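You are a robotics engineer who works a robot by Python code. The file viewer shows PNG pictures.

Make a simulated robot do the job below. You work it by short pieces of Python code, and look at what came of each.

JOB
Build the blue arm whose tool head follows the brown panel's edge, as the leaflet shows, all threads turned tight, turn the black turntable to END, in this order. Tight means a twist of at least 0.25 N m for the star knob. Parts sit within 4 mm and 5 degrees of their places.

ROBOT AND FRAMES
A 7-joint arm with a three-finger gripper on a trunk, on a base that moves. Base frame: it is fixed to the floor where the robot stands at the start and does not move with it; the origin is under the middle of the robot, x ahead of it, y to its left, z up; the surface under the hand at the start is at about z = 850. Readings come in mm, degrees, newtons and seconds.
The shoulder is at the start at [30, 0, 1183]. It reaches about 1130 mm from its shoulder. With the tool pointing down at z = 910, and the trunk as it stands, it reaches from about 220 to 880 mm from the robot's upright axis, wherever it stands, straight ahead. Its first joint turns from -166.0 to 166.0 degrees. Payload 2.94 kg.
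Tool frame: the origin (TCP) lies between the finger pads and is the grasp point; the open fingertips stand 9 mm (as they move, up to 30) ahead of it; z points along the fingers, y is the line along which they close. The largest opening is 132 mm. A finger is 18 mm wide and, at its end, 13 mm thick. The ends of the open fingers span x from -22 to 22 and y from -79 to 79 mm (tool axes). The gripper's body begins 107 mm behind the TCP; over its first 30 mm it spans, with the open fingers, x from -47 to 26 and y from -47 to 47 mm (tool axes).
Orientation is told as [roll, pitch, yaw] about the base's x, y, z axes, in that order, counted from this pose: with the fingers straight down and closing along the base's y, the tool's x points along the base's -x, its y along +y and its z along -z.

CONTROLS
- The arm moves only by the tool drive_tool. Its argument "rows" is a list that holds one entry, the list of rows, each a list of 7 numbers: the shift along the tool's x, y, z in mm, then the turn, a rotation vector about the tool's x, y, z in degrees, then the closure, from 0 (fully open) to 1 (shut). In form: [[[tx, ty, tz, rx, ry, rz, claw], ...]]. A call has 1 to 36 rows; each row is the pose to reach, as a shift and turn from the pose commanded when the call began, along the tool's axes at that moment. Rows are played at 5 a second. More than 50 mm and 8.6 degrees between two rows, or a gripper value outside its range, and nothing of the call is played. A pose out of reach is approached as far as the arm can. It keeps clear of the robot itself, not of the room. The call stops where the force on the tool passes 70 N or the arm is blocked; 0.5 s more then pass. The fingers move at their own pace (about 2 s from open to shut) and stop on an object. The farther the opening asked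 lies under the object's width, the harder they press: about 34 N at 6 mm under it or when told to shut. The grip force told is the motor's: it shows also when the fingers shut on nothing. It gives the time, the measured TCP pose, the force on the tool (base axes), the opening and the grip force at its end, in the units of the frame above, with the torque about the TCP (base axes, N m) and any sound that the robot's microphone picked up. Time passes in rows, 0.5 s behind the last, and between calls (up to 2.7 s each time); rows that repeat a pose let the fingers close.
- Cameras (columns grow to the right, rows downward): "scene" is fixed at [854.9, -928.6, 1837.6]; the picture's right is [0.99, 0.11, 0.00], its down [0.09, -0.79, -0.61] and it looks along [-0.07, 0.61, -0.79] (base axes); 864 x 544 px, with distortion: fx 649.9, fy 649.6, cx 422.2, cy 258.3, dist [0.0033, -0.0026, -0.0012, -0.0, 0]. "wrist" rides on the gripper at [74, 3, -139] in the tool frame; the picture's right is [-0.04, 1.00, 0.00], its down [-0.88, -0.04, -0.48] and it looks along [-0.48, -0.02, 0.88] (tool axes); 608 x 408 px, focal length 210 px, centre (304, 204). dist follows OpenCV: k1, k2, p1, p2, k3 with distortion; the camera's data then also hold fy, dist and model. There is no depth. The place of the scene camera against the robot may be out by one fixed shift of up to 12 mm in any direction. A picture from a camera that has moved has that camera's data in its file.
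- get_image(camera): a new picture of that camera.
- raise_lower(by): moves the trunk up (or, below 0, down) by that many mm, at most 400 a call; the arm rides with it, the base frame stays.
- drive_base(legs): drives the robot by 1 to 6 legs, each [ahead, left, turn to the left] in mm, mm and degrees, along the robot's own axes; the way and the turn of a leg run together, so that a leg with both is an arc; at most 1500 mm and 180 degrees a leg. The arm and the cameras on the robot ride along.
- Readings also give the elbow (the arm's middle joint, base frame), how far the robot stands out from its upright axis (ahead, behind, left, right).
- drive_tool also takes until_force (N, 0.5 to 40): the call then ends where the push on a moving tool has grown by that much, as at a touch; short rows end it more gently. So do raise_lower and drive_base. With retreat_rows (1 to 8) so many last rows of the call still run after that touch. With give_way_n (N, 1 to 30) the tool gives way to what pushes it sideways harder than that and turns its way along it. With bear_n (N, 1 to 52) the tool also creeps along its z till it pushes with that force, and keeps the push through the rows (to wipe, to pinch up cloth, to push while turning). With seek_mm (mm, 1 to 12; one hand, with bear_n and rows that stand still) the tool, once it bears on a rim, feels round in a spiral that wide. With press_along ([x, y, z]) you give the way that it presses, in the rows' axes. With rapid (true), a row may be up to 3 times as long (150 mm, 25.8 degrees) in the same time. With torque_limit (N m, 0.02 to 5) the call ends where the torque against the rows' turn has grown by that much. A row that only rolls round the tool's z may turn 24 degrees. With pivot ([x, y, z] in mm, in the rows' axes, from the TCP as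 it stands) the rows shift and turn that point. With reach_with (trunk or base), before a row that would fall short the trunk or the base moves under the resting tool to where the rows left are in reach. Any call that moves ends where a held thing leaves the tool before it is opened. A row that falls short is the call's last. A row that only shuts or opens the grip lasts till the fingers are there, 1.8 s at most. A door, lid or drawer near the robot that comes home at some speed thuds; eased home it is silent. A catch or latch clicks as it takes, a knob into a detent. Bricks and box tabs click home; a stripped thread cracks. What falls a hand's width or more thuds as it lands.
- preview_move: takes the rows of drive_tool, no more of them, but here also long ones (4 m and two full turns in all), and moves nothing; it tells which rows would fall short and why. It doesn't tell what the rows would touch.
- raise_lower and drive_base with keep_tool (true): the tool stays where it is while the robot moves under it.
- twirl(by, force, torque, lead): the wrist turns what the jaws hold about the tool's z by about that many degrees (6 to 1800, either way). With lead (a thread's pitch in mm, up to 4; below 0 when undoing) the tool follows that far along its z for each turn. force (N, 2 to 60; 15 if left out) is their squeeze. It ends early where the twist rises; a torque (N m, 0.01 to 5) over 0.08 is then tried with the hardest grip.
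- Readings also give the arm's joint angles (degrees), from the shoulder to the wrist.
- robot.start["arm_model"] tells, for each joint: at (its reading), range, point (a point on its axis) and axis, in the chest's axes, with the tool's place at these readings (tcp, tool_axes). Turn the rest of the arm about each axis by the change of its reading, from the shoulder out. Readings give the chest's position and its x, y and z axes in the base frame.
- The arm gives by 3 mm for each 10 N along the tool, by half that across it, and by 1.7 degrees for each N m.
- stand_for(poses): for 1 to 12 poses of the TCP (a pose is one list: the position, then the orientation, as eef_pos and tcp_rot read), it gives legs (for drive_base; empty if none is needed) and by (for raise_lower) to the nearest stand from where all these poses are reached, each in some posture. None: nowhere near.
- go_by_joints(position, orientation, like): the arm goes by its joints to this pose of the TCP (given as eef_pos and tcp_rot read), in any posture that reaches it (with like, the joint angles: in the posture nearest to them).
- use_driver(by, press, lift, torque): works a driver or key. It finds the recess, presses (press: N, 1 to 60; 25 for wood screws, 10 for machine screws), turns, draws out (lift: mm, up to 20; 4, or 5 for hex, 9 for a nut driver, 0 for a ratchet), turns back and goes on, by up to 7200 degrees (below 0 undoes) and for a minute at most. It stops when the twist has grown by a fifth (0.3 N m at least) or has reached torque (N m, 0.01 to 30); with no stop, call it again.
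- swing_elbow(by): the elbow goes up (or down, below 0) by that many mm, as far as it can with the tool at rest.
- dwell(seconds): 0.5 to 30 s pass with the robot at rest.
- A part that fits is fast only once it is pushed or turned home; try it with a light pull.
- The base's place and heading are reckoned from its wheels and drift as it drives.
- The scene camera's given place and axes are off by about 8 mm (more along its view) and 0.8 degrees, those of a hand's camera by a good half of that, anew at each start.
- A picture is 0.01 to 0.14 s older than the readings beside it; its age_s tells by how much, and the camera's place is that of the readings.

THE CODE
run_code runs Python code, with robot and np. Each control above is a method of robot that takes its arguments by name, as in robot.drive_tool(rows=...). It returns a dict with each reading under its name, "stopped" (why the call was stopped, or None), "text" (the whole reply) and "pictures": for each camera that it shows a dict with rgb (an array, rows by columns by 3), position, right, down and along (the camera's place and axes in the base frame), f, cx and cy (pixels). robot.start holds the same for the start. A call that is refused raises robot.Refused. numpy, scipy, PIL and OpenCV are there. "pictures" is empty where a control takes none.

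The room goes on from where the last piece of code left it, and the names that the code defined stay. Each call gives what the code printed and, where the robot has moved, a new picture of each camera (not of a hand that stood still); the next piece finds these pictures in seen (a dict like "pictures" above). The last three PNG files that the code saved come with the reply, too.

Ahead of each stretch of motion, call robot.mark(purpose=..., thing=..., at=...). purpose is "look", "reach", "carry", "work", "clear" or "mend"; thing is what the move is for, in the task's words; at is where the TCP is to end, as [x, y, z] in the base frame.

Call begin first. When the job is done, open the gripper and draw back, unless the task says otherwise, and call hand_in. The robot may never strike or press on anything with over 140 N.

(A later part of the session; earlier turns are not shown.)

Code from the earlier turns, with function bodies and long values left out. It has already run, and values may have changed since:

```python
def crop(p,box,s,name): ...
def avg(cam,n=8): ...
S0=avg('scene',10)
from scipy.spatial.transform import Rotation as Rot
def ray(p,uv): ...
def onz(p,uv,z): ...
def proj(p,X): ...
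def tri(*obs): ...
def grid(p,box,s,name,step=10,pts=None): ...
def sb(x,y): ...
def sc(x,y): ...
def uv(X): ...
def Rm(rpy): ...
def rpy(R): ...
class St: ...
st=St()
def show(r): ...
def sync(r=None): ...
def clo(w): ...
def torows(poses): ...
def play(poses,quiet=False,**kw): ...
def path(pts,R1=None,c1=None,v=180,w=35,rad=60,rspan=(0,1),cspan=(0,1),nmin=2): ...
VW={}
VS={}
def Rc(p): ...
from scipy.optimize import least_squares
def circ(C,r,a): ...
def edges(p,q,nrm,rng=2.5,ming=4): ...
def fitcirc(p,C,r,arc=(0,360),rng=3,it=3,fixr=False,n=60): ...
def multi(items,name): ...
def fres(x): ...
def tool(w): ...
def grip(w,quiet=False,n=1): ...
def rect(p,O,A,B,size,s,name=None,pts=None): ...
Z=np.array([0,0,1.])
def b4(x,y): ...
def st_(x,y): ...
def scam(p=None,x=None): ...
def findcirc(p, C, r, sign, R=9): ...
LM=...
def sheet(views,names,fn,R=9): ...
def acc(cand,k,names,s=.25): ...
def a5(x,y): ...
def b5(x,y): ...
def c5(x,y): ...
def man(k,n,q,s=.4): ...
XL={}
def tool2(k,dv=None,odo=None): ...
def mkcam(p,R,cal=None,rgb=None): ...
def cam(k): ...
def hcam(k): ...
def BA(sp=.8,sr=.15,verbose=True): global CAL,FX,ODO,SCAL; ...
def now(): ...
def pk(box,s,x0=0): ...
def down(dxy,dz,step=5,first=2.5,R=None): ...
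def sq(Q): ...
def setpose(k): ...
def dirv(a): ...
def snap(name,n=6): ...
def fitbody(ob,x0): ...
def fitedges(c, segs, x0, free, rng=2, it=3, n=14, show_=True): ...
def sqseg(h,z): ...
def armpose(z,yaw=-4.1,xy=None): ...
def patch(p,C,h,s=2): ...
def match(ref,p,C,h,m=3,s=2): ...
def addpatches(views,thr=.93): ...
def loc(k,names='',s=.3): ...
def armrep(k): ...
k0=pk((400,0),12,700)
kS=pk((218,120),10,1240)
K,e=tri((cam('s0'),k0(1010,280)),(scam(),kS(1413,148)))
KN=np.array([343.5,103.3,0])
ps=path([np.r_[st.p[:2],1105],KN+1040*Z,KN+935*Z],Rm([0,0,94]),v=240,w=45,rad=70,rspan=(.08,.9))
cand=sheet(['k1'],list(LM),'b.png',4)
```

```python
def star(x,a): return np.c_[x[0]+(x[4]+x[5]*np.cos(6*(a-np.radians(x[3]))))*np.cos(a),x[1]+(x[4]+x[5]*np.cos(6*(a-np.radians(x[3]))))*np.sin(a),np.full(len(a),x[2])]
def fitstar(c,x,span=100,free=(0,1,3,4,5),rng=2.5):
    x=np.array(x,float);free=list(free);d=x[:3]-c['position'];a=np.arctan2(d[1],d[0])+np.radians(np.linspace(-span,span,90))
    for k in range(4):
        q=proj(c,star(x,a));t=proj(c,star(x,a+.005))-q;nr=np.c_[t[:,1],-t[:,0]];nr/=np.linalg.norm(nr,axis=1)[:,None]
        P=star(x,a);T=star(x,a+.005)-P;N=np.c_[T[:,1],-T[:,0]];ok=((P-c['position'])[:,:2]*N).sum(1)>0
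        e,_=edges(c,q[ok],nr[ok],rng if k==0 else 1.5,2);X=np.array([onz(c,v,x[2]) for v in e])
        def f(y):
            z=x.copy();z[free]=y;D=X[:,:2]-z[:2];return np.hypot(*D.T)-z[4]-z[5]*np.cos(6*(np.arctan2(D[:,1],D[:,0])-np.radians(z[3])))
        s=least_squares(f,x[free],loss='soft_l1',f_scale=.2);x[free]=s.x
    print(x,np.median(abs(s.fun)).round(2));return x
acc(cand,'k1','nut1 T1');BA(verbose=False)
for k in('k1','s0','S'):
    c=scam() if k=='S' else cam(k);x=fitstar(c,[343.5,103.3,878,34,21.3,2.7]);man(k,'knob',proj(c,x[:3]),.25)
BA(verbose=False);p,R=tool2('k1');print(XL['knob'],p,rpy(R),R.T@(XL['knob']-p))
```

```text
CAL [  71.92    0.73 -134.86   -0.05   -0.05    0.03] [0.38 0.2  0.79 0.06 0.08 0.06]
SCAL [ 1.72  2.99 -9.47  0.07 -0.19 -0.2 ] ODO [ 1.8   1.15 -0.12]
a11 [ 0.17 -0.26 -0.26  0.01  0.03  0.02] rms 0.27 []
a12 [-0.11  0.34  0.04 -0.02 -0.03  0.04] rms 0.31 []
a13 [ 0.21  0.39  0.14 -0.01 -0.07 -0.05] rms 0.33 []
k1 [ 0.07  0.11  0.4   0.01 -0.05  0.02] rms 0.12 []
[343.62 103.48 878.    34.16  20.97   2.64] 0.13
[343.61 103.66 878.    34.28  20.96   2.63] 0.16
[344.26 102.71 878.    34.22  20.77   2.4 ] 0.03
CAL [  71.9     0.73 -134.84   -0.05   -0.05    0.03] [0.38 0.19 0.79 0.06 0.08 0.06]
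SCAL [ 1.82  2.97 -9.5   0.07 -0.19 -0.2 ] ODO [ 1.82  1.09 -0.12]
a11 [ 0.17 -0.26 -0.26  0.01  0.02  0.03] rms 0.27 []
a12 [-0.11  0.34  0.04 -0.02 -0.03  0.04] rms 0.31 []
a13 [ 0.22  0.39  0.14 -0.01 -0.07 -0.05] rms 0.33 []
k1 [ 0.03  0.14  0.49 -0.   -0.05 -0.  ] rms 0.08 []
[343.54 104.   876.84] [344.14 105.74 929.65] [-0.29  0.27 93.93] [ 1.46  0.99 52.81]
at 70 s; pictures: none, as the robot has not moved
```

```python
setpose('k1');KN=np.array([343.55,104,0])
ps=path([KN+912*Z,KN+891*Z],Rm([0,0,94.2]),clo(58),v=80)
play(ps+[(ps[-1][0],ps[-1][1],clo(30))])
snap('k2')
p,R=loc('k2','T1')
x=fitstar(cam('k2'),[343.5,104,876.9,34.2,21.1,2.65]);print(R.T@(x[:3]-p))
grid(VW['k2'],(250,130,370,250),9,'a.png',10)
```

```text
{'stopped': None, 'time': 72.3, 'eef_pos': [343.0, 100.9, 890.6], 'tcp_rot': [-0.2, 0.0, 94.3], 'ft_force': [-0.2, 1.2, 0.3], 'wrist_torque': [-0.01, 0.02, 0.02], 'grip_width': 42.2, 'gripper_force': 32.6, 'joint angles': [-70.3, 35.8, 27.5, 71.8, -0.3, 44.6, 5.5]}
  > joints allow a turn about the tool's z of: [160.0, -170.0]
k2 read [343.8  101.83 891.06] [-0.18  0.04 94.36] cmd [343.55 104.   891.  ] [ 0.   0.  94.2] 42.2
k2 ['T1']
CAL [  71.87    0.71 -134.81   -0.05   -0.04    0.02] [0.38 0.19 0.79 0.06 0.08 0.06]
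SCAL [ 1.89  3.21 -9.78  0.07 -0.19 -0.19] ODO [ 2.1   0.78 -0.12]
a12 [-0.1   0.35  0.05 -0.02 -0.03  0.04] rms 0.31 []
a13 [ 0.23  0.4   0.15 -0.01 -0.07 -0.05] rms 0.33 []
k1 [ 0.26 -0.19  0.5  -0.02 -0.06 -0.03] rms 0.07 []
k2 [-0.29  0.59  0.1   0.01 -0.01  0.08] rms 0.20 []
tool [343.51 102.42 891.16] [-0.19  0.02 94.43]
[343.7  103.24 876.9   34.35  21.19   2.61] 0.11
[-0.81 -0.2  14.26]
at 72 s; pictures: scene, wrist, c.png, a.png
```

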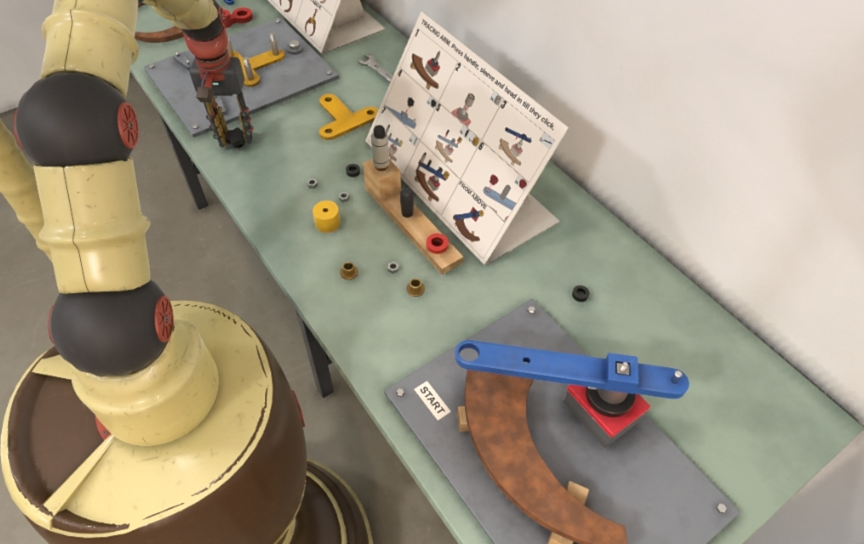

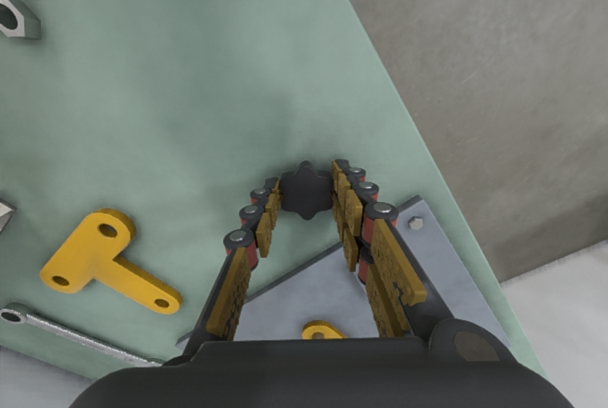

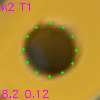

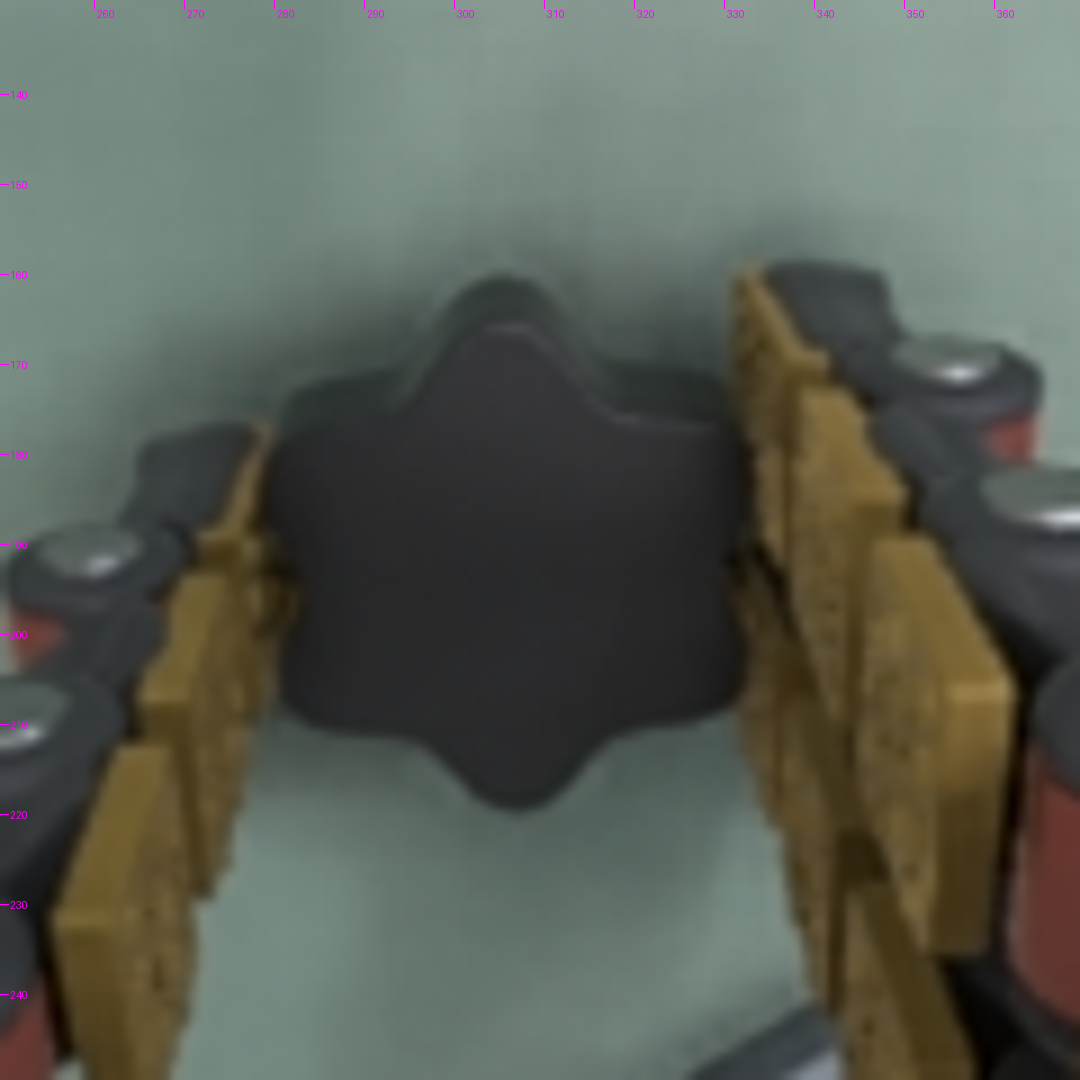

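```python
POST=np.r_[1097.2,-453.8,0]
robot.mark(purpose='carry',thing='star knob',at=list(POST+1056*Z))
ps=path([np.r_[st.p[:2],1050],POST+1115*Z,POST+1063*Z],Rm([0,0,165]),v=230,w=45,rad=70,rspan=(.1,.92))
print(robot.preview_move(rows=[torows(ps)])['text'])
play(ps)
snap('k3')
cand=sheet(['k3'],list(LM),'b.png',4)
p,R=loc('k3')
x=fitstar(hcam('k3'),[-.8,-.2,14.3,0,21.1,2.65])
multi([(VW['k3'],(240,60,380,260),5),(VS['k3'],(580,290,700,410),7)],'a.png')
```

```text
every row is in reach
{'stopped': None, 'time': 79.7, 'eef_pos': [1096.8, -454.4, 1062.2], 'tcp_rot': [-0.3, -0.1, 165.2], 'ft_force': [0.3, -0.1, -0.5], 'wrist_torque': [-0.02, -0.01, 0.01], 'grip_width': 42.2, 'gripper_force': 33.7, 'joint angles': [19.9, 21.8, 23.2, 77.1, 0.5, 57.5, -155.8]}
  > joints allow a turn about the tool's z of: [320.0, -10.0]
k3 read [1097.06 -453.97 1062.45] [ -0.29  -0.08 165.13] cmd [1097.2 -453.8 1063. ] [  0.   0. 165.] 42.2
k3 ['p6', 'p7', 'p8', 'end']
CAL [  71.87    0.72 -134.79   -0.04   -0.05    0.02] [0.36 0.18 0.69 0.05 0.07 0.05]
SCAL [ 1.89  3.25 -9.69  0.07 -0.19 -0.19] ODO [ 2.09  0.81 -0.12]
a13 [ 0.23  0.42  0.17 -0.01 -0.08 -0.05] rms 0.33 []
k1 [ 0.26 -0.18  0.5  -0.02 -0.06 -0.03] rms 0.07 []
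k2 [-0.29  0.58  0.1   0.01 -0.01  0.08] rms 0.20 []
k3 [-0.03 -0.12 -0.15  0.01  0.    0.01] rms 0.19 []
tool [1097.02 -454.09 1062.3 ] [ -0.3   -0.08 165.14]
[-1.16 -0.03 14.3   0.74 21.04  2.72] 0.13
at 80 s; pictures: scene, wrist, b.png, a.png
```

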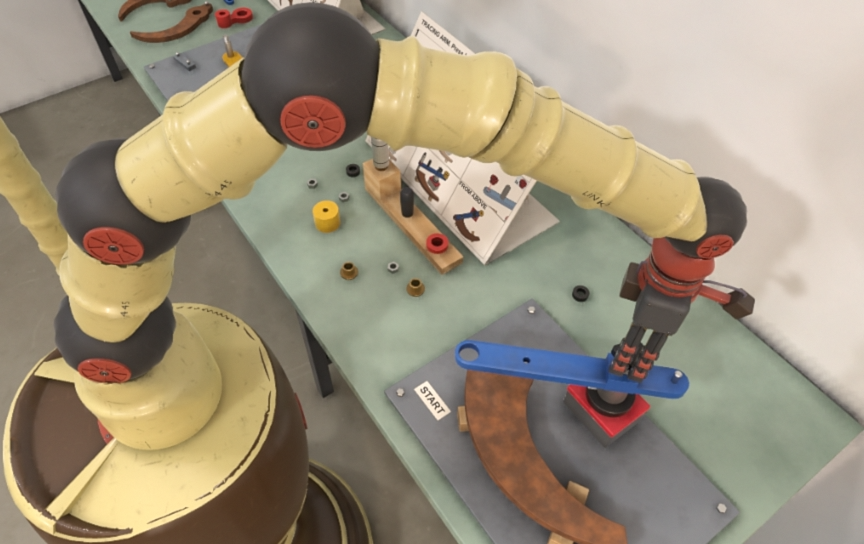

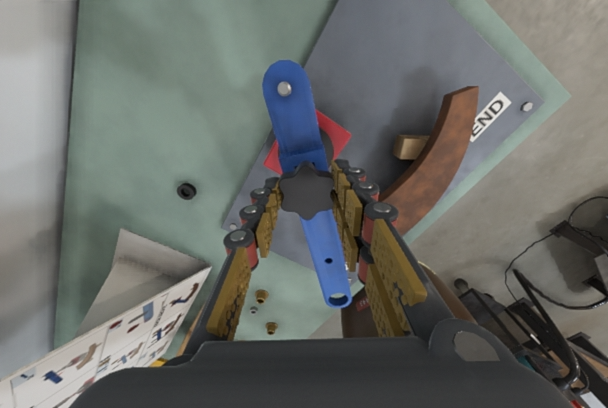

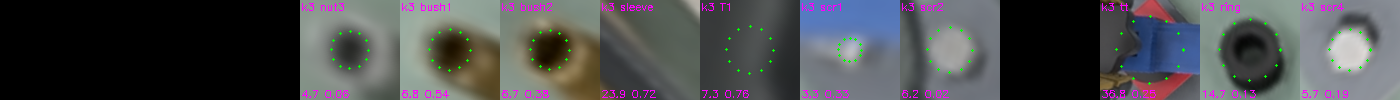

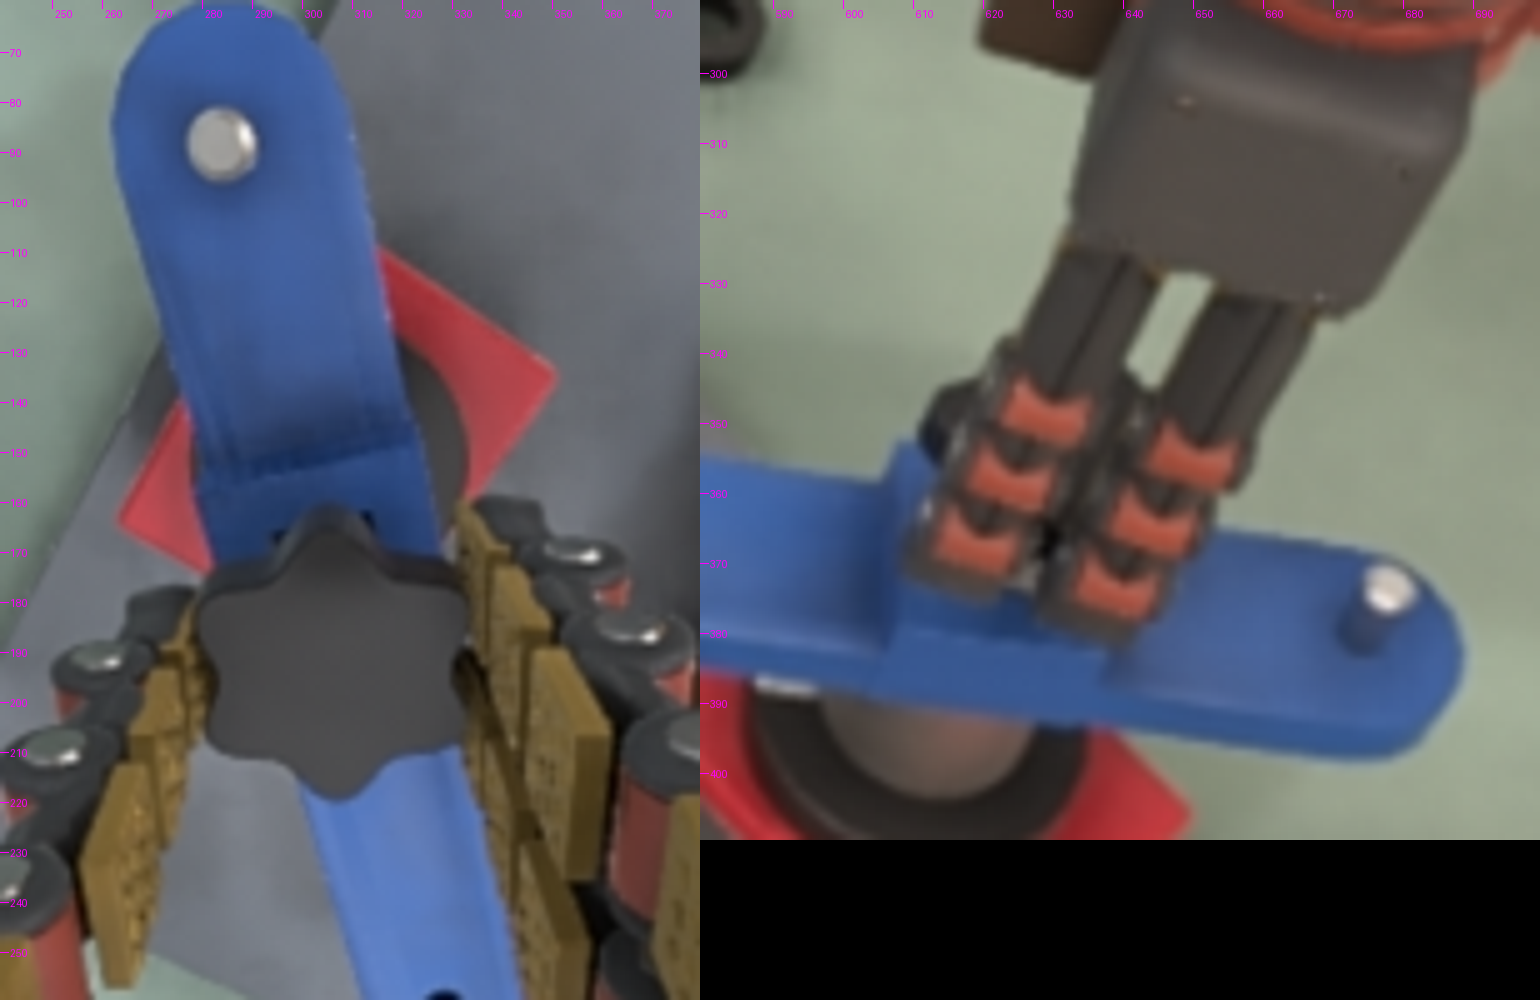

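```python
acc(cand,'k3','nut3 scr2 scr4',.35);p,R=loc('k3')
pin=fitcirc(cam('k3'),POST+75*dirv(-4.3)+1008*Z,5,rng=2.5);print(pin[:3],pin[0]-75*dirv(-4.3))
setpose('k3');KH=np.array([-1.0,-.1,42.])
R1=Rm([0,0,165.1]);POST=np.r_[XL['stud'][:2]+[-.15,-.05],0]
T=POST-R1@KH;print(POST,T,st.p)
r=play(down((T-st.p)[:2],14,step=1.5,first=2.5,R=R1),until_force=4)
snap('k4');p,R=loc('k4','scr4');print(p+R@KH)
```

```text
k3 ['p6', 'p7', 'p8', 'end', 'nut3', 'scr2', 'scr4']
CAL [  71.87    0.73 -134.8    -0.04   -0.04    0.02] [0.34 0.17 0.67 0.05 0.07 0.05]
SCAL [ 1.9   3.3  -9.65  0.06 -0.19 -0.19] ODO [ 2.09  0.81 -0.12]
a13 [ 0.23  0.44  0.2  -0.02 -0.08 -0.05] rms 0.33 []
k1 [ 0.25 -0.18  0.48 -0.02 -0.06 -0.03] rms 0.07 []
k2 [-0.3   0.59  0.09  0.01 -0.    0.08] rms 0.20 []
k3 [-0.05 -0.29 -0.48 -0.01 -0.   -0.03] rms 0.32 []
tool [1097.01 -454.26 1061.97] [ -0.27  -0.07 165.1 ]
(array([1171.56, -458.67, 1008.  ]), 5.19, 0.09) [1096.77 -453.05 1008.  ]
[1097.23 -453.8     0.  ] [1098.17 -454.15   42.  ] [1097.01 -454.26 1061.97]
{'stopped': "stopped in row 7: the force on the tool changed by as much as was asked; the commanded pose now lies on the row's line, as far along as the tool got", 'time': 81.7, 'eef_pos': [1098.4, -455.1, 1055.4], 'tcp_rot': [0.0, 0.0, 165.1], 'ft_force': [-0.9, 2.3, -1.2], 'wrist_torque': [0.09, 0.04, 0.02], 'grip_width': 42.2, 'gripper_force': 33.5, 'joint angles': [19.8, 22.4, 23.4, 76.8, 0.1, 57.1, -155.6]}
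  > joints allow a turn about the tool's z of: [320.0, -10.0]
  > stopped in row 7: the force on the tool changed by as much as was asked; the commanded pose now lies on the row's line, as far along as the tool got
k4 read [1098.36 -454.83 1055.6 ] [  0.04   0.   165.09] cmd [1098.4 -455.1 1055.4] [  0.    0.  165.1] 42.2
k4 ['p6', 'p7', 'p8', 'end', 'scr4']
CAL [  71.87    0.73 -134.8    -0.04   -0.04    0.02] [0.33 0.16 0.63 0.05 0.07 0.05]
SCAL [ 1.9   3.31 -9.63  0.06 -0.19 -0.19] ODO [ 2.09  0.81 -0.12]
k1 [ 0.25 -0.18  0.48 -0.02 -0.06 -0.03] rms 0.07 []
k2 [-0.3   0.58  0.09  0.01 -0.    0.08] rms 0.20 []
k3 [-0.05 -0.29 -0.47 -0.01 -0.   -0.03] rms 0.32 []
k4 [-0.   -0.01 -0.07 -0.   -0.   -0.  ] rms 0.15 []
tool [1098.35 -454.85 1055.53] [  0.05   0.   165.09]
[1097.41 -454.53 1013.53]
at 82 s; pictures: scene, wrist, c.png
```

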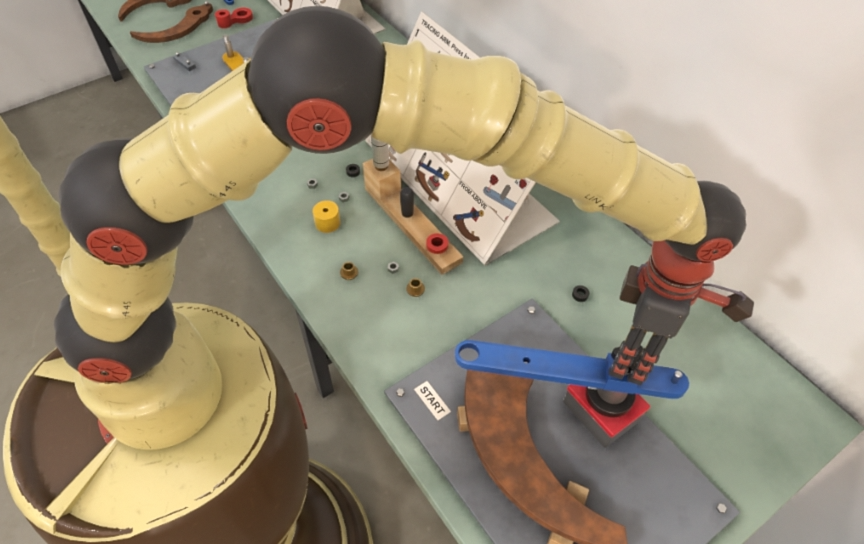

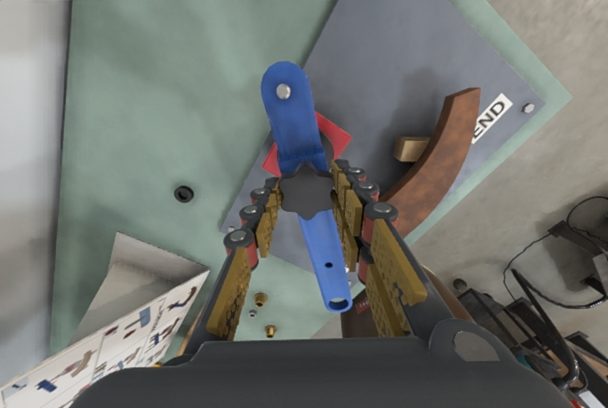

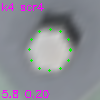

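```python
setpose('k4')
robot.mark(purpose='work',thing='star knob',at=list(POST+1045*Z))
C=st.p+st.R@KH+[-.15,.55,0]
ps=[]
for i in range(36):
    R=st.R@Rot.from_euler('z',max(0,i)*300/35,degrees=True).as_matrix();ps.append((C-R@KH,R,st.c))
r=play(ps,bear_n=4,torque_limit=.2)
snap('k5');p,R=loc('k5');print(p+R@KH)
x=fitstar(hcam('k5'),[-.8,-.2,14.3,0,21.1,2.65])
```

```text
{'stopped': None, 'time': 89.3, 'eef_pos': [1098.8, -454.9, 1048.7], 'tcp_rot': [-0.3, -0.1, -135.1], 'ft_force': [-1.6, 2.3, 1.1], 'wrist_torque': [0.06, 0.04, 0.02], 'grip_width': 42.2, 'gripper_force': 34.0, 'joint angles': [19.8, 22.7, 23.9, 76.4, 0.3, 56.9, 144.6]}
  > joints allow a turn about the tool's z of: [20.0, -310.0]
k5 read [1098.61 -453.61 1049.64] [  -0.27   -0.08 -135.13] cmd [1098.8 -454.9 1048.7] [  -0.3   -0.1 -135.1] 42.2
k5 ['p4', 'p5', 'p6']
CAL [  71.86    0.74 -134.78   -0.04   -0.04    0.02] [0.33 0.16 0.62 0.05 0.06 0.05]
SCAL [ 1.89  3.27 -9.6   0.06 -0.19 -0.19] ODO [ 2.08  0.82 -0.12]
k2 [-0.31  0.58  0.08  0.01 -0.    0.08] rms 0.20 []
k3 [-0.02 -0.31 -0.46 -0.02 -0.01 -0.02] rms 0.32 []
k4 [ 0.02 -0.03 -0.06 -0.01 -0.   -0.  ] rms 0.15 []
k5 [-0.19  0.21  0.07  0.02  0.03 -0.03] rms 0.12 []
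tool [1098.42 -453.4  1049.71] [  -0.3    -0.08 -135.15]
[1097.44 -453.92 1007.71]
[-1.14  0.13 14.3   0.6  21.12  2.69] 0.13
at 89 s; pictures: scene, wrist
```

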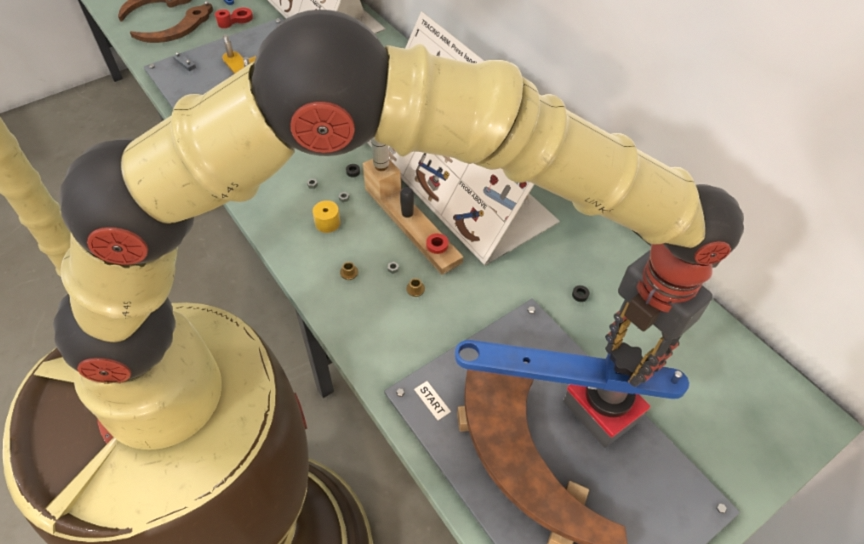

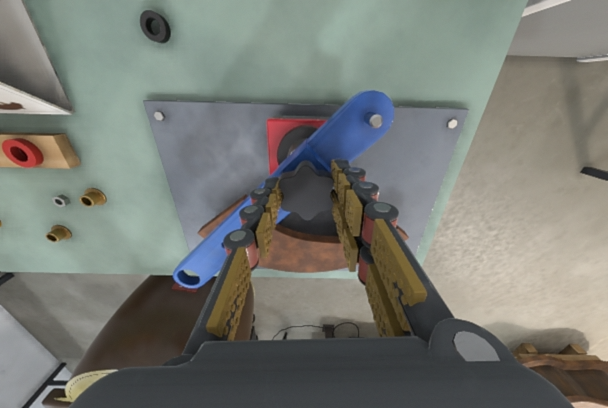

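```python
def rollrows(by,c,mx=22):
    n=int(np.ceil(abs(by)/mx))+2;w=np.r_[.35,.75,np.ones(n-4),.75,.35];a=np.cumsum(w)/w.sum()*by
    return [[0,0,0,0,0,float(x),c] for x in a]
def raw(rows,**kw):
    r=robot.drive_tool(rows=[rows],**kw);sync(r);st.c=rows[-1][6];return r
def brief(r): print(r['time'],r['stopped'],r['eef_pos'],r['tcp_rot'],r['ft_force'],r['wrist_torque'],r['grip_width'],r['joint angles'][-1],[l for l in r['text'].split('\n') if 'sound' in l or 'heard' in l or 'click' in l or 'crack' in l])
setpose('k5')
play([(st.p,st.R,clo(56)),(np.r_[1097.3,-453.75,st.p[2]],Rm([0,0,rpy(st.R)[2]]),clo(56))],quiet=True)
r=raw(rollrows(-300,clo(56)));brief(r)
snap('k6');p,R=loc('k6','scr4')
x=fitstar(hcam('k6'),[0,0,14.3,0,21.08,2.7],free=(0,1,3))
```

```text
94.3 None [1097.1, -455.3, 1047.2] [0.0, 0.2, 165.2] [0.3, 0.4, -0.6] [0.0, -0.02, 0.04] 55.7 -155.5 []
k6 read [1097.24 -455.09 1047.15] [ -0.01   0.18 165.21] cmd [1097.1 -455.3 1047.2] [  0.    0.2 165.2] 55.7
k6 ['p6', 'p7', 'p8', 'end', 'scr4']
CAL [  71.84    0.73 -134.78   -0.04   -0.04    0.03] [0.33 0.16 0.6  0.04 0.06 0.05]
SCAL [ 1.92  3.16 -9.72  0.07 -0.19 -0.19] ODO [ 2.06  0.78 -0.12]
k3 [-0.03 -0.35 -0.51 -0.01  0.   -0.02] rms 0.33 []
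k4 [ 0.   -0.07 -0.12  0.    0.   -0.  ] rms 0.19 []
k5 [-0.17  0.2   0.08  0.02  0.03 -0.02] rms 0.13 []
k6 [ 0.03  0.41  0.33 -0.04 -0.02 -0.06] rms 0.57 []
tool [1097.27 -454.68 1047.48] [  0.03   0.2  165.15]
[-1.95 -1.01 14.3   0.55 21.08  2.7 ] 0.14
at 94 s; pictures: scene, wrist, c.png
```

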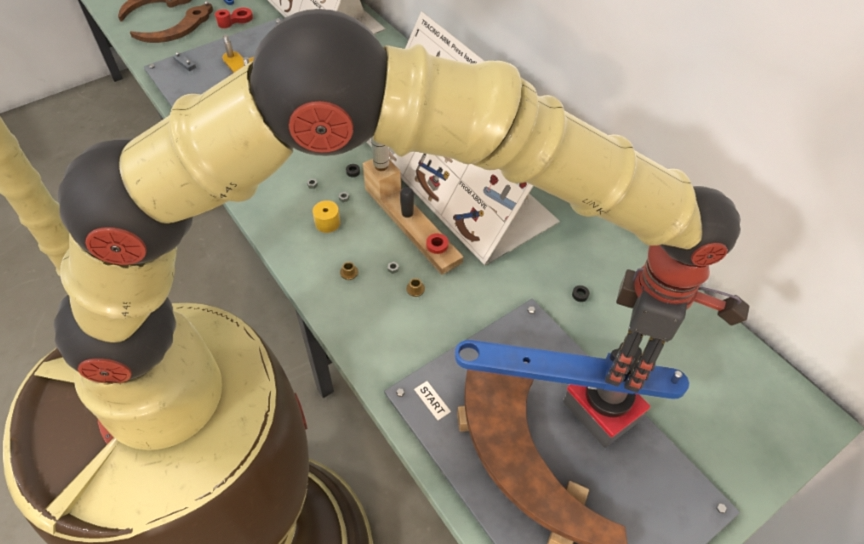

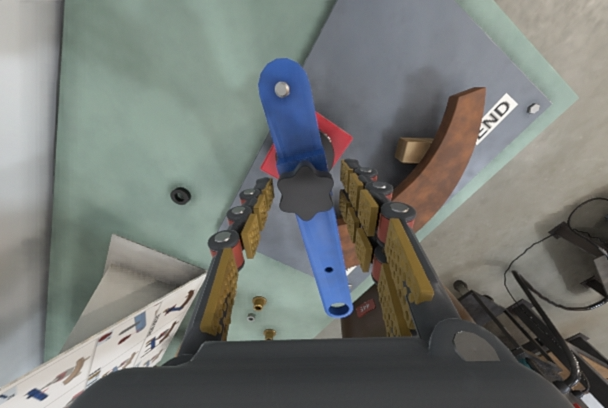

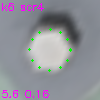

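```python
r=raw([[-.5,-.9,0,0,0,.5,clo(50)],[-.5,-.9,0,0,0,.5,clo(30)]]);brief(r)
snap('k7',3)
r=raw(rollrows(300,clo(30),18),bear_n=3,torque_limit=.15);brief(r)
snap('k8')
p7,_=loc('k7','scr4');x=fitstar(hcam('k7'),[0,0,12,0,21.08,2.7],free=(0,1,3))
p8,_=loc('k8');x=fitstar(hcam('k8'),[0,0,12,0,21.08,2.7],free=(0,1,3))
multi([(VS['k5'],(585,325,685,405),7),(VS['k8'],(585,325,685,405),7)],'a.png')
```

```text
95.3 None [1096.9, -455.2, 1046.9] [0.1, 0.0, 164.6] [-0.3, 1.1, -0.3] [0.03, -0.01, -0.01] 41.5 -154.9 []
k7 read [1096.86 -455.12 1047.25] [  0.13   0.08 164.61] cmd [1096.9 -455.2 1046.9] [  0.1   0.  164.6] 41.5
99.5 None [1096.0, -454.3, 1045.5] [0.1, 0.0, -135.4] [2.5, -1.8, 2.5] [-0.02, 0.01, 0.03] 41.5 145.3 []
k8 read [1096.67 -454.41 1045.7 ] [   0.1     0.04 -135.43] cmd [1096.  -454.3 1045.5] [   0.1    0.  -135.4] 41.5
k7 ['p6', 'p7', 'p8', 'end', 'scr4']
CAL [  71.81    0.75 -134.73   -0.03   -0.04    0.03] [0.32 0.15 0.59 0.04 0.06 0.05]
SCAL [ 1.85  3.12 -9.6   0.06 -0.19 -0.2 ] ODO [ 2.05  0.83 -0.12]
k4 [ 0.05 -0.15 -0.12 -0.01  0.   -0.  ] rms 0.18 []
k5 [-0.14  0.17  0.08  0.01  0.02 -0.02] rms 0.13 []
k6 [ 0.07  0.32  0.33 -0.05 -0.02 -0.06] rms 0.60 []
k7 [-0.23  0.67 -0.15  0.06 -0.   -0.02] rms 0.24 []
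tool [1096.62 -454.45 1047.1 ] [  0.07   0.07 164.59]
[ 0.81 -0.09 12.    0.38 21.08  2.7 ] 0.14
k8 ['p4', 'p5', 'p6']
CAL [  71.82    0.74 -134.7    -0.04   -0.05    0.03] [0.32 0.15 0.59 0.04 0.06 0.05]
SCAL [ 1.85  3.03 -9.73  0.07 -0.2  -0.19] ODO [ 2.01  0.84 -0.12]
k5 [-0.12  0.2   0.04  0.02  0.02 -0.02] rms 0.13 []
k6 [ 0.11  0.34  0.29 -0.05 -0.02 -0.06] rms 0.60 []
k7 [-0.19  0.69 -0.18  0.07 -0.01 -0.01] rms 0.24 []
k8 [-0.12 -0.19  0.38 -0.06  0.03 -0.01] rms 0.37 []
tool [1096.56 -454.59 1046.08] [   0.12   -0.02 -135.44]
[ 0.72  0.21 12.    0.8  21.08  2.7 ] 0.15
at 100 s; pictures: scene, wrist, c.png, a.png
```

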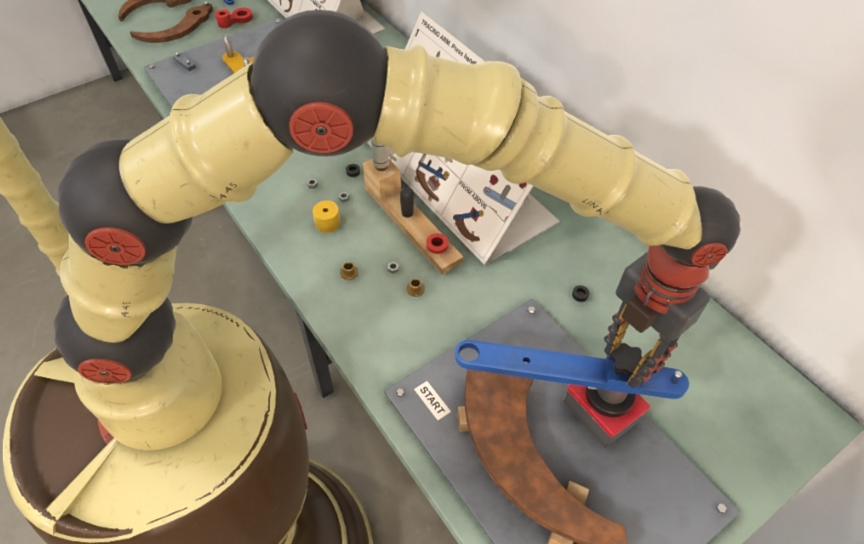

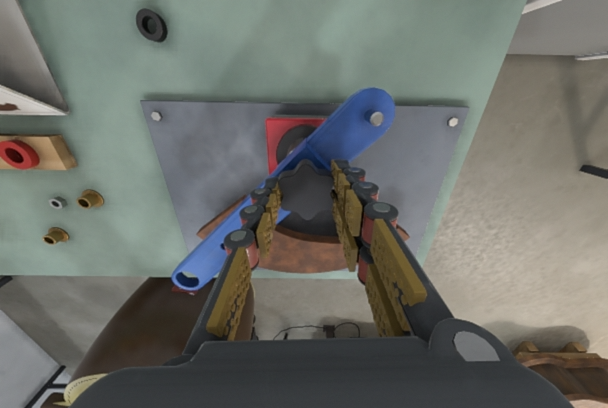

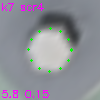

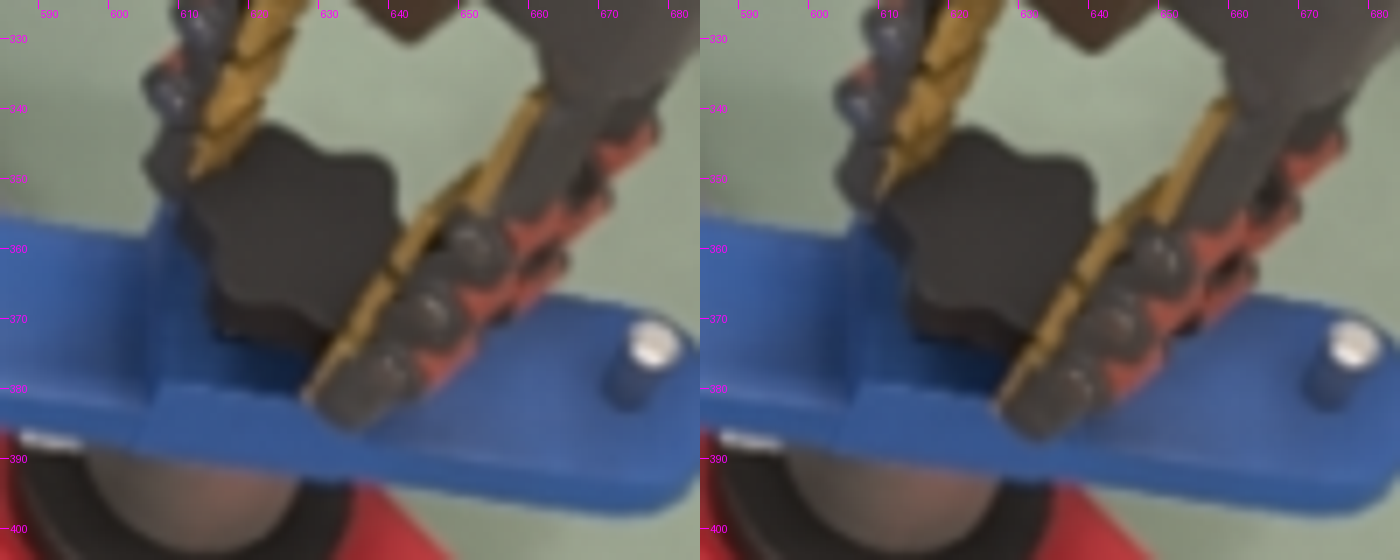

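```python
def stroke(mx,dx=0,dy=0,dz=-.8,tl=.15):
    o=clo(56)
    rows=[[0,0,0,0,0,0,o]]+[[dx,dy,dz,0,0,0,o]]+[[dx,dy,dz,0,0,x[5],o] for x in rollrows(-300,o)]+[[dx,dy,dz,0,0,-300,clo(30)]]
    r=raw(rows);brief(r)
    r=raw(rollrows(300,clo(30),mx),bear_n=3,torque_limit=tl);brief(r);return r
r=stroke(16,.6)
if not r['stopped']: r=stroke(12)
snap('k9');p,R=loc('k9');x=fitstar(hcam('k9'),[0,0,12,0,21.08,2.7],free=(0,1,3))
for k in('k5','k8','k9'): x=fitstar(scam(k),[1097.3,-453.8,1033,45,20.8,2.4],span=45,free=(0,1,3))
```

```text
105.3 None [1096.4, -454.4, 1045.1] [0.4, 0.3, 164.6] [-1.0, -2.4, 0.7] [-0.06, -0.01, 0.06] 41.9 -154.3 []
110.0 None [1097.4, -454.8, 1045.0] [0.3, 0.1, -135.3] [0.5, -2.3, 2.8] [0.02, -0.05, 0.02] 41.9 145.3 []
116.0 None [1097.4, -454.7, 1045.3] [0.1, 0.0, 164.2] [0.5, -1.3, -0.1] [0.01, 0.04, 0.01] 41.9 -154.3 []
121.9 None [1097.0, -454.4, 1044.5] [0.1, -0.1, -135.4] [-1.3, -2.9, 3.9] [0.04, -0.08, 0.06] 41.9 145.4 []
k9 read [1097.08 -454.12 1044.  ] [   0.1    -0.09 -135.5 ] cmd [1097.  -454.4 1044.5] [   0.1   -0.1 -135.4] 41.9
k9 ['p4', 'p5', 'p6']
CAL [  71.83    0.74 -134.72   -0.04   -0.05    0.03] [0.32 0.15 0.58 0.04 0.06 0.05]
SCAL [ 1.85  3.06 -9.72  0.07 -0.19 -0.19] ODO [ 2.02  0.83 -0.12]
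k6 [ 0.08  0.35  0.3  -0.04 -0.02 -0.06] rms 0.61 []
k7 [-0.22  0.7  -0.17  0.07 -0.01 -0.02] rms 0.24 []
k8 [-0.14 -0.19  0.39 -0.06  0.03 -0.01] rms 0.36 []
k9 [ 0.2  -0.02 -0.1   0.   -0.03  0.02] rms 0.17 []
tool [1097.28 -454.14 1043.91] [   0.12   -0.07 -135.49]
[-0.03  0.05 12.    0.67 21.08  2.7 ] 0.17
[1098.09 -453.37 1033.     45.02   20.8     2.4 ] 0.18
[1097.72 -453.88 1033.     45.33   20.8     2.4 ] 0.19
[1096.71 -455.12 1033.     44.55   20.8     2.4 ] 0.2
at 122 s; pictures: scene, wrist
```

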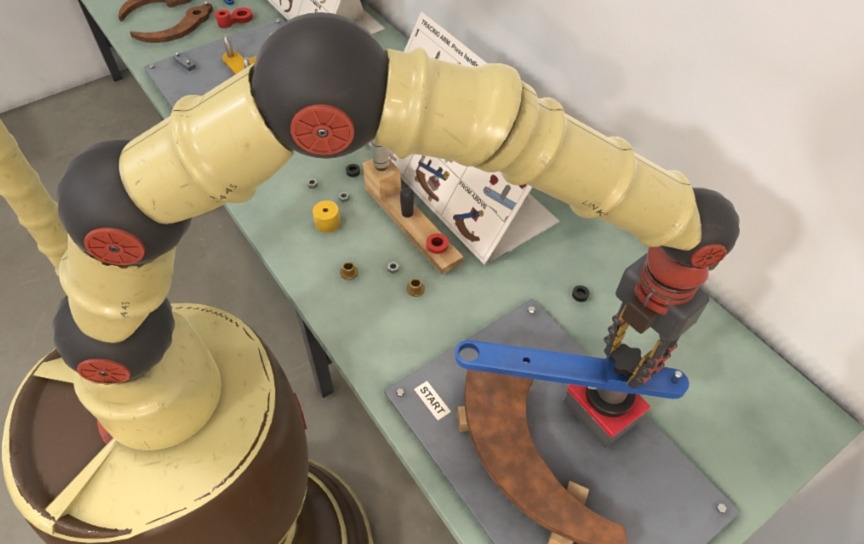

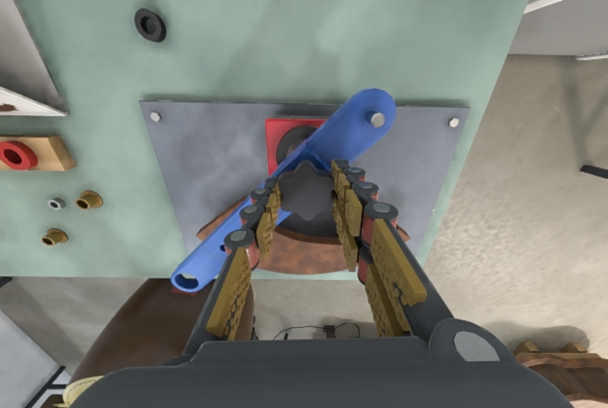

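```python
r=stroke(9,tl=.15);print(r['text'])
```

```text
128.6 None [1097.1, -454.3, 1044.1] [0.3, 0.1, 164.4] [0.8, -1.6, 0.6] [-0.02, 0.01, 0.05] 41.8 -154.4 []
135.9 stopped in row 34: the torque grew by the amount asked; the commanded pose is now the measured one [1097.7, -454.3, 1042.3] [0.3, 0.0, -115.0] [-3.2, -0.8, 0.3] [-0.11, -0.01, -0.04] 41.8 124.9 []
time: 135.9
eef_pos: [1097.7, -454.3, 1042.3]
tcp_rot: [0.3, 0.0, -115.0]
ft_force: [-3.2, -0.8, 0.3]
wrist_torque: [-0.11, -0.01, -0.04]
grip_width: 41.8
gripper_force: 33.7
joint angles: [19.7, 22.1, 25.5, 76.2, -0.1, 55.7, 124.9]
elbow: [728.1, -520.4, 1506.9]
joints allow a turn about the tool's z of: [40.0, -290.0]
trunk travel left (down, up): [-246.0, 294.0]
robot x, y, heading: [432.9, -580.5, 29.5]
stands out: [728.0, 299.0, 270.0, 273.0]
chest position: [435.9, -579.1, 1180.9]
chest axes: [[0.8708, 0.4917, -0.0046], [-0.4917, 0.8708, 0.0006], [0.0043, 0.0018, 1.0]]
stopped in row 34: the torque grew by the amount asked; the commanded pose is now the measured one
at 136 s; pictures: scene, wrist
```

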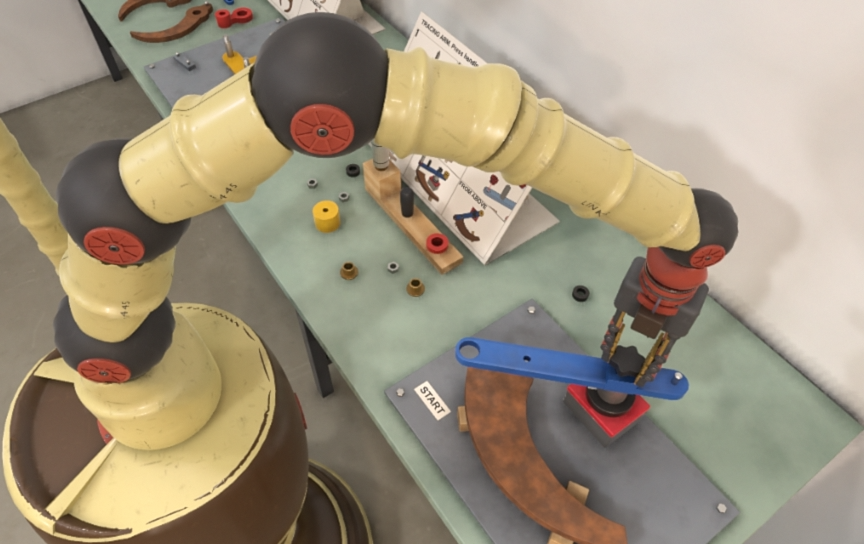

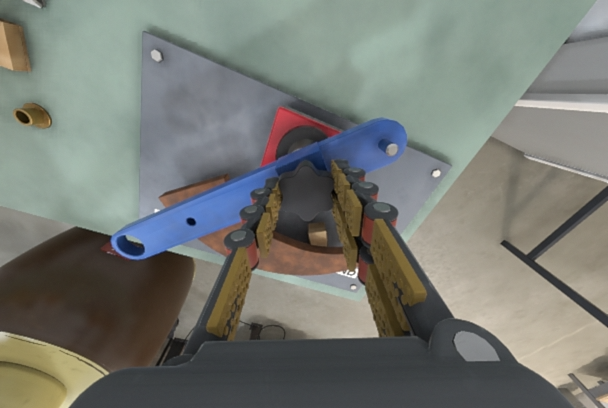

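```python
snap('k10',4)
r=raw([[0,0,0,0,0,float(a),clo(30)] for a in np.arange(1,37)],torque_limit=.45);print(r['text'])
snap('k11')
for k in('k10','k11'): x=fitstar(hcam(k),[0,0,12,0,21.08,2.7],free=(0,1,3))
multi([(VS[k],(450,330,490,375),10) for k in('a13','k9','k10','k11')],'a.png')
```

```text
k10 read [1098.   -453.96 1042.92] [   0.25   -0.02 -115.05] cmd [1097.7 -454.3 1042.3] [   0.3    0.  -115. ] 41.8
time: 141.6
eef_pos: [1097.7, -454.3, 1042.3]
tcp_rot: [0.3, 0.0, -129.4]
ft_force: [5.2, 0.8, 0.7]
wrist_torque: [0.28, 0.12, -0.22]
grip_width: 41.4
gripper_force: 33.5
joint angles: [19.6, 21.9, 25.6, 76.4, -0.2, 55.7, 139.4]
elbow: [728.9, -519.1, 1513.6]
joints allow a turn about the tool's z of: [30.0, -310.0]
trunk travel left (down, up): [-246.0, 294.0]
robot x, y, heading: [432.9, -580.5, 29.4]
stands out: [736.0, 299.0, 270.0, 272.0]
chest position: [435.7, -578.5, 1181.7]
chest axes: [[0.8708, 0.4916, -0.0057], [-0.4917, 0.8708, 0.0008], [0.0053, 0.0021, 1.0]]
stopped in row 17: the torque grew by the amount asked; the commanded pose is now the measured one
k11 read [1098.01 -454.11 1042.57] [   0.31   -0.02 -129.42] cmd [1097.7 -454.3 1042.3] [   0.3    0.  -129.4] 41.4
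[-0.49 -0.14 12.   -0.02 21.08  2.7 ] 0.29
[-0.49  0.1  12.    0.33 21.08  2.7 ] 0.14
at 142 s; pictures: scene, wrist, a.png
```

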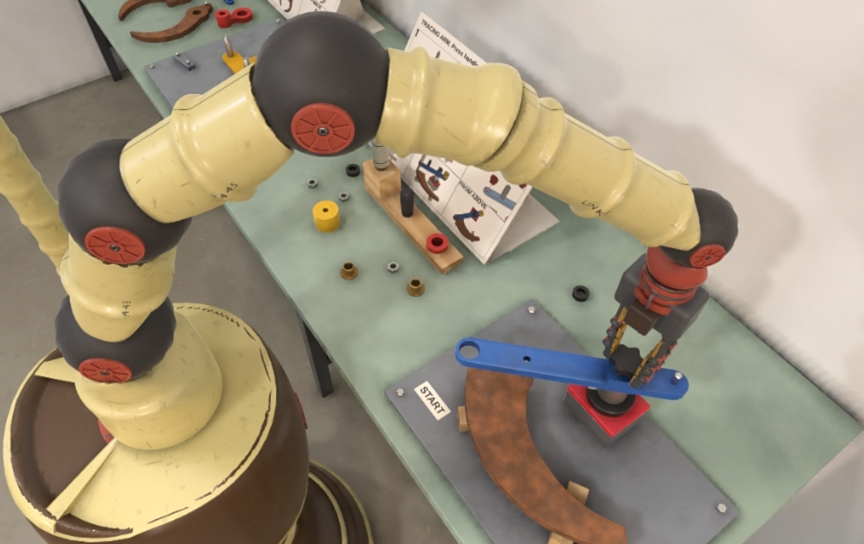

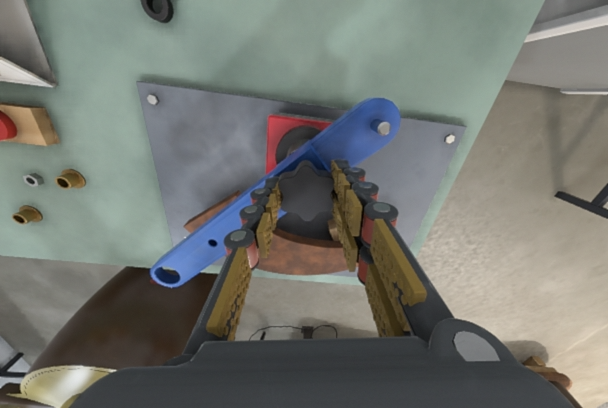

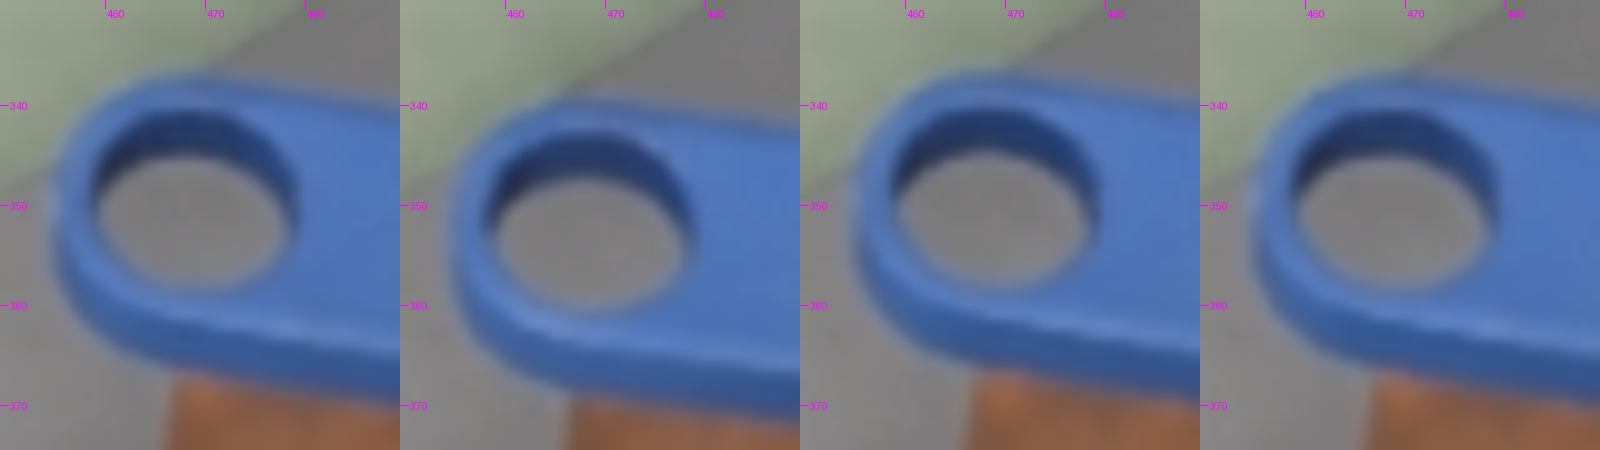

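```python
r=raw([[0,0,0,0,0,float(a),clo(30)] for a in (.5,1,1.5,2,2.5,2.5)],torque_limit=1.0);print(r['text'])
snap('k12');p,R=loc('k12')
```

```text
time: 143.6
eef_pos: [1097.7, -454.3, 1042.3]
tcp_rot: [0.1, -0.3, -131.1]
ft_force: [-0.6, 1.2, 0.2]
wrist_torque: [0.09, -0.25, 0.29]
grip_width: 41.4
gripper_force: 34.0
joint angles: [19.6, 22.1, 25.5, 76.2, -0.2, 55.8, 141.0]
elbow: [731.2, -520.0, 1510.3]
joints allow a turn about the tool's z of: [30.0, -310.0]
trunk travel left (down, up): [-246.0, 294.0]
robot x, y, heading: [432.9, -580.6, 29.4]
stands out: [736.0, 299.0, 270.0, 272.0]
chest position: [435.0, -579.1, 1181.6]
chest axes: [[0.8708, 0.4916, -0.0051], [-0.4916, 0.8708, 0.0006], [0.0047, 0.002, 1.0]]
k12 read [1098.15 -454.02 1042.37] [   0.18   -0.13 -131.1 ] cmd [1097.7 -454.3 1042.3] [   0.1   -0.3 -131.1] 41.4
k12 ['p5', 'p6', 'p7']
CAL [  71.82    0.74 -134.7    -0.04   -0.05    0.03] [0.32 0.15 0.58 0.04 0.06 0.05]
SCAL [ 1.85  3.03 -9.7   0.07 -0.2  -0.19] ODO [ 2.02  0.84 -0.12]
k7 [-0.19  0.69 -0.16  0.06 -0.01 -0.01] rms 0.23 []
k8 [-0.11 -0.2   0.38 -0.06  0.03 -0.01] rms 0.36 []
k9 [ 0.22 -0.03 -0.11  0.   -0.03  0.02] rms 0.17 []
k12 [-0.3   0.14  0.05  0.01  0.03 -0.03] rms 0.21 []
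tool [1097.85 -453.88 1042.42] [   0.14   -0.15 -131.13]
at 144 s; pictures: scene, wrist
```

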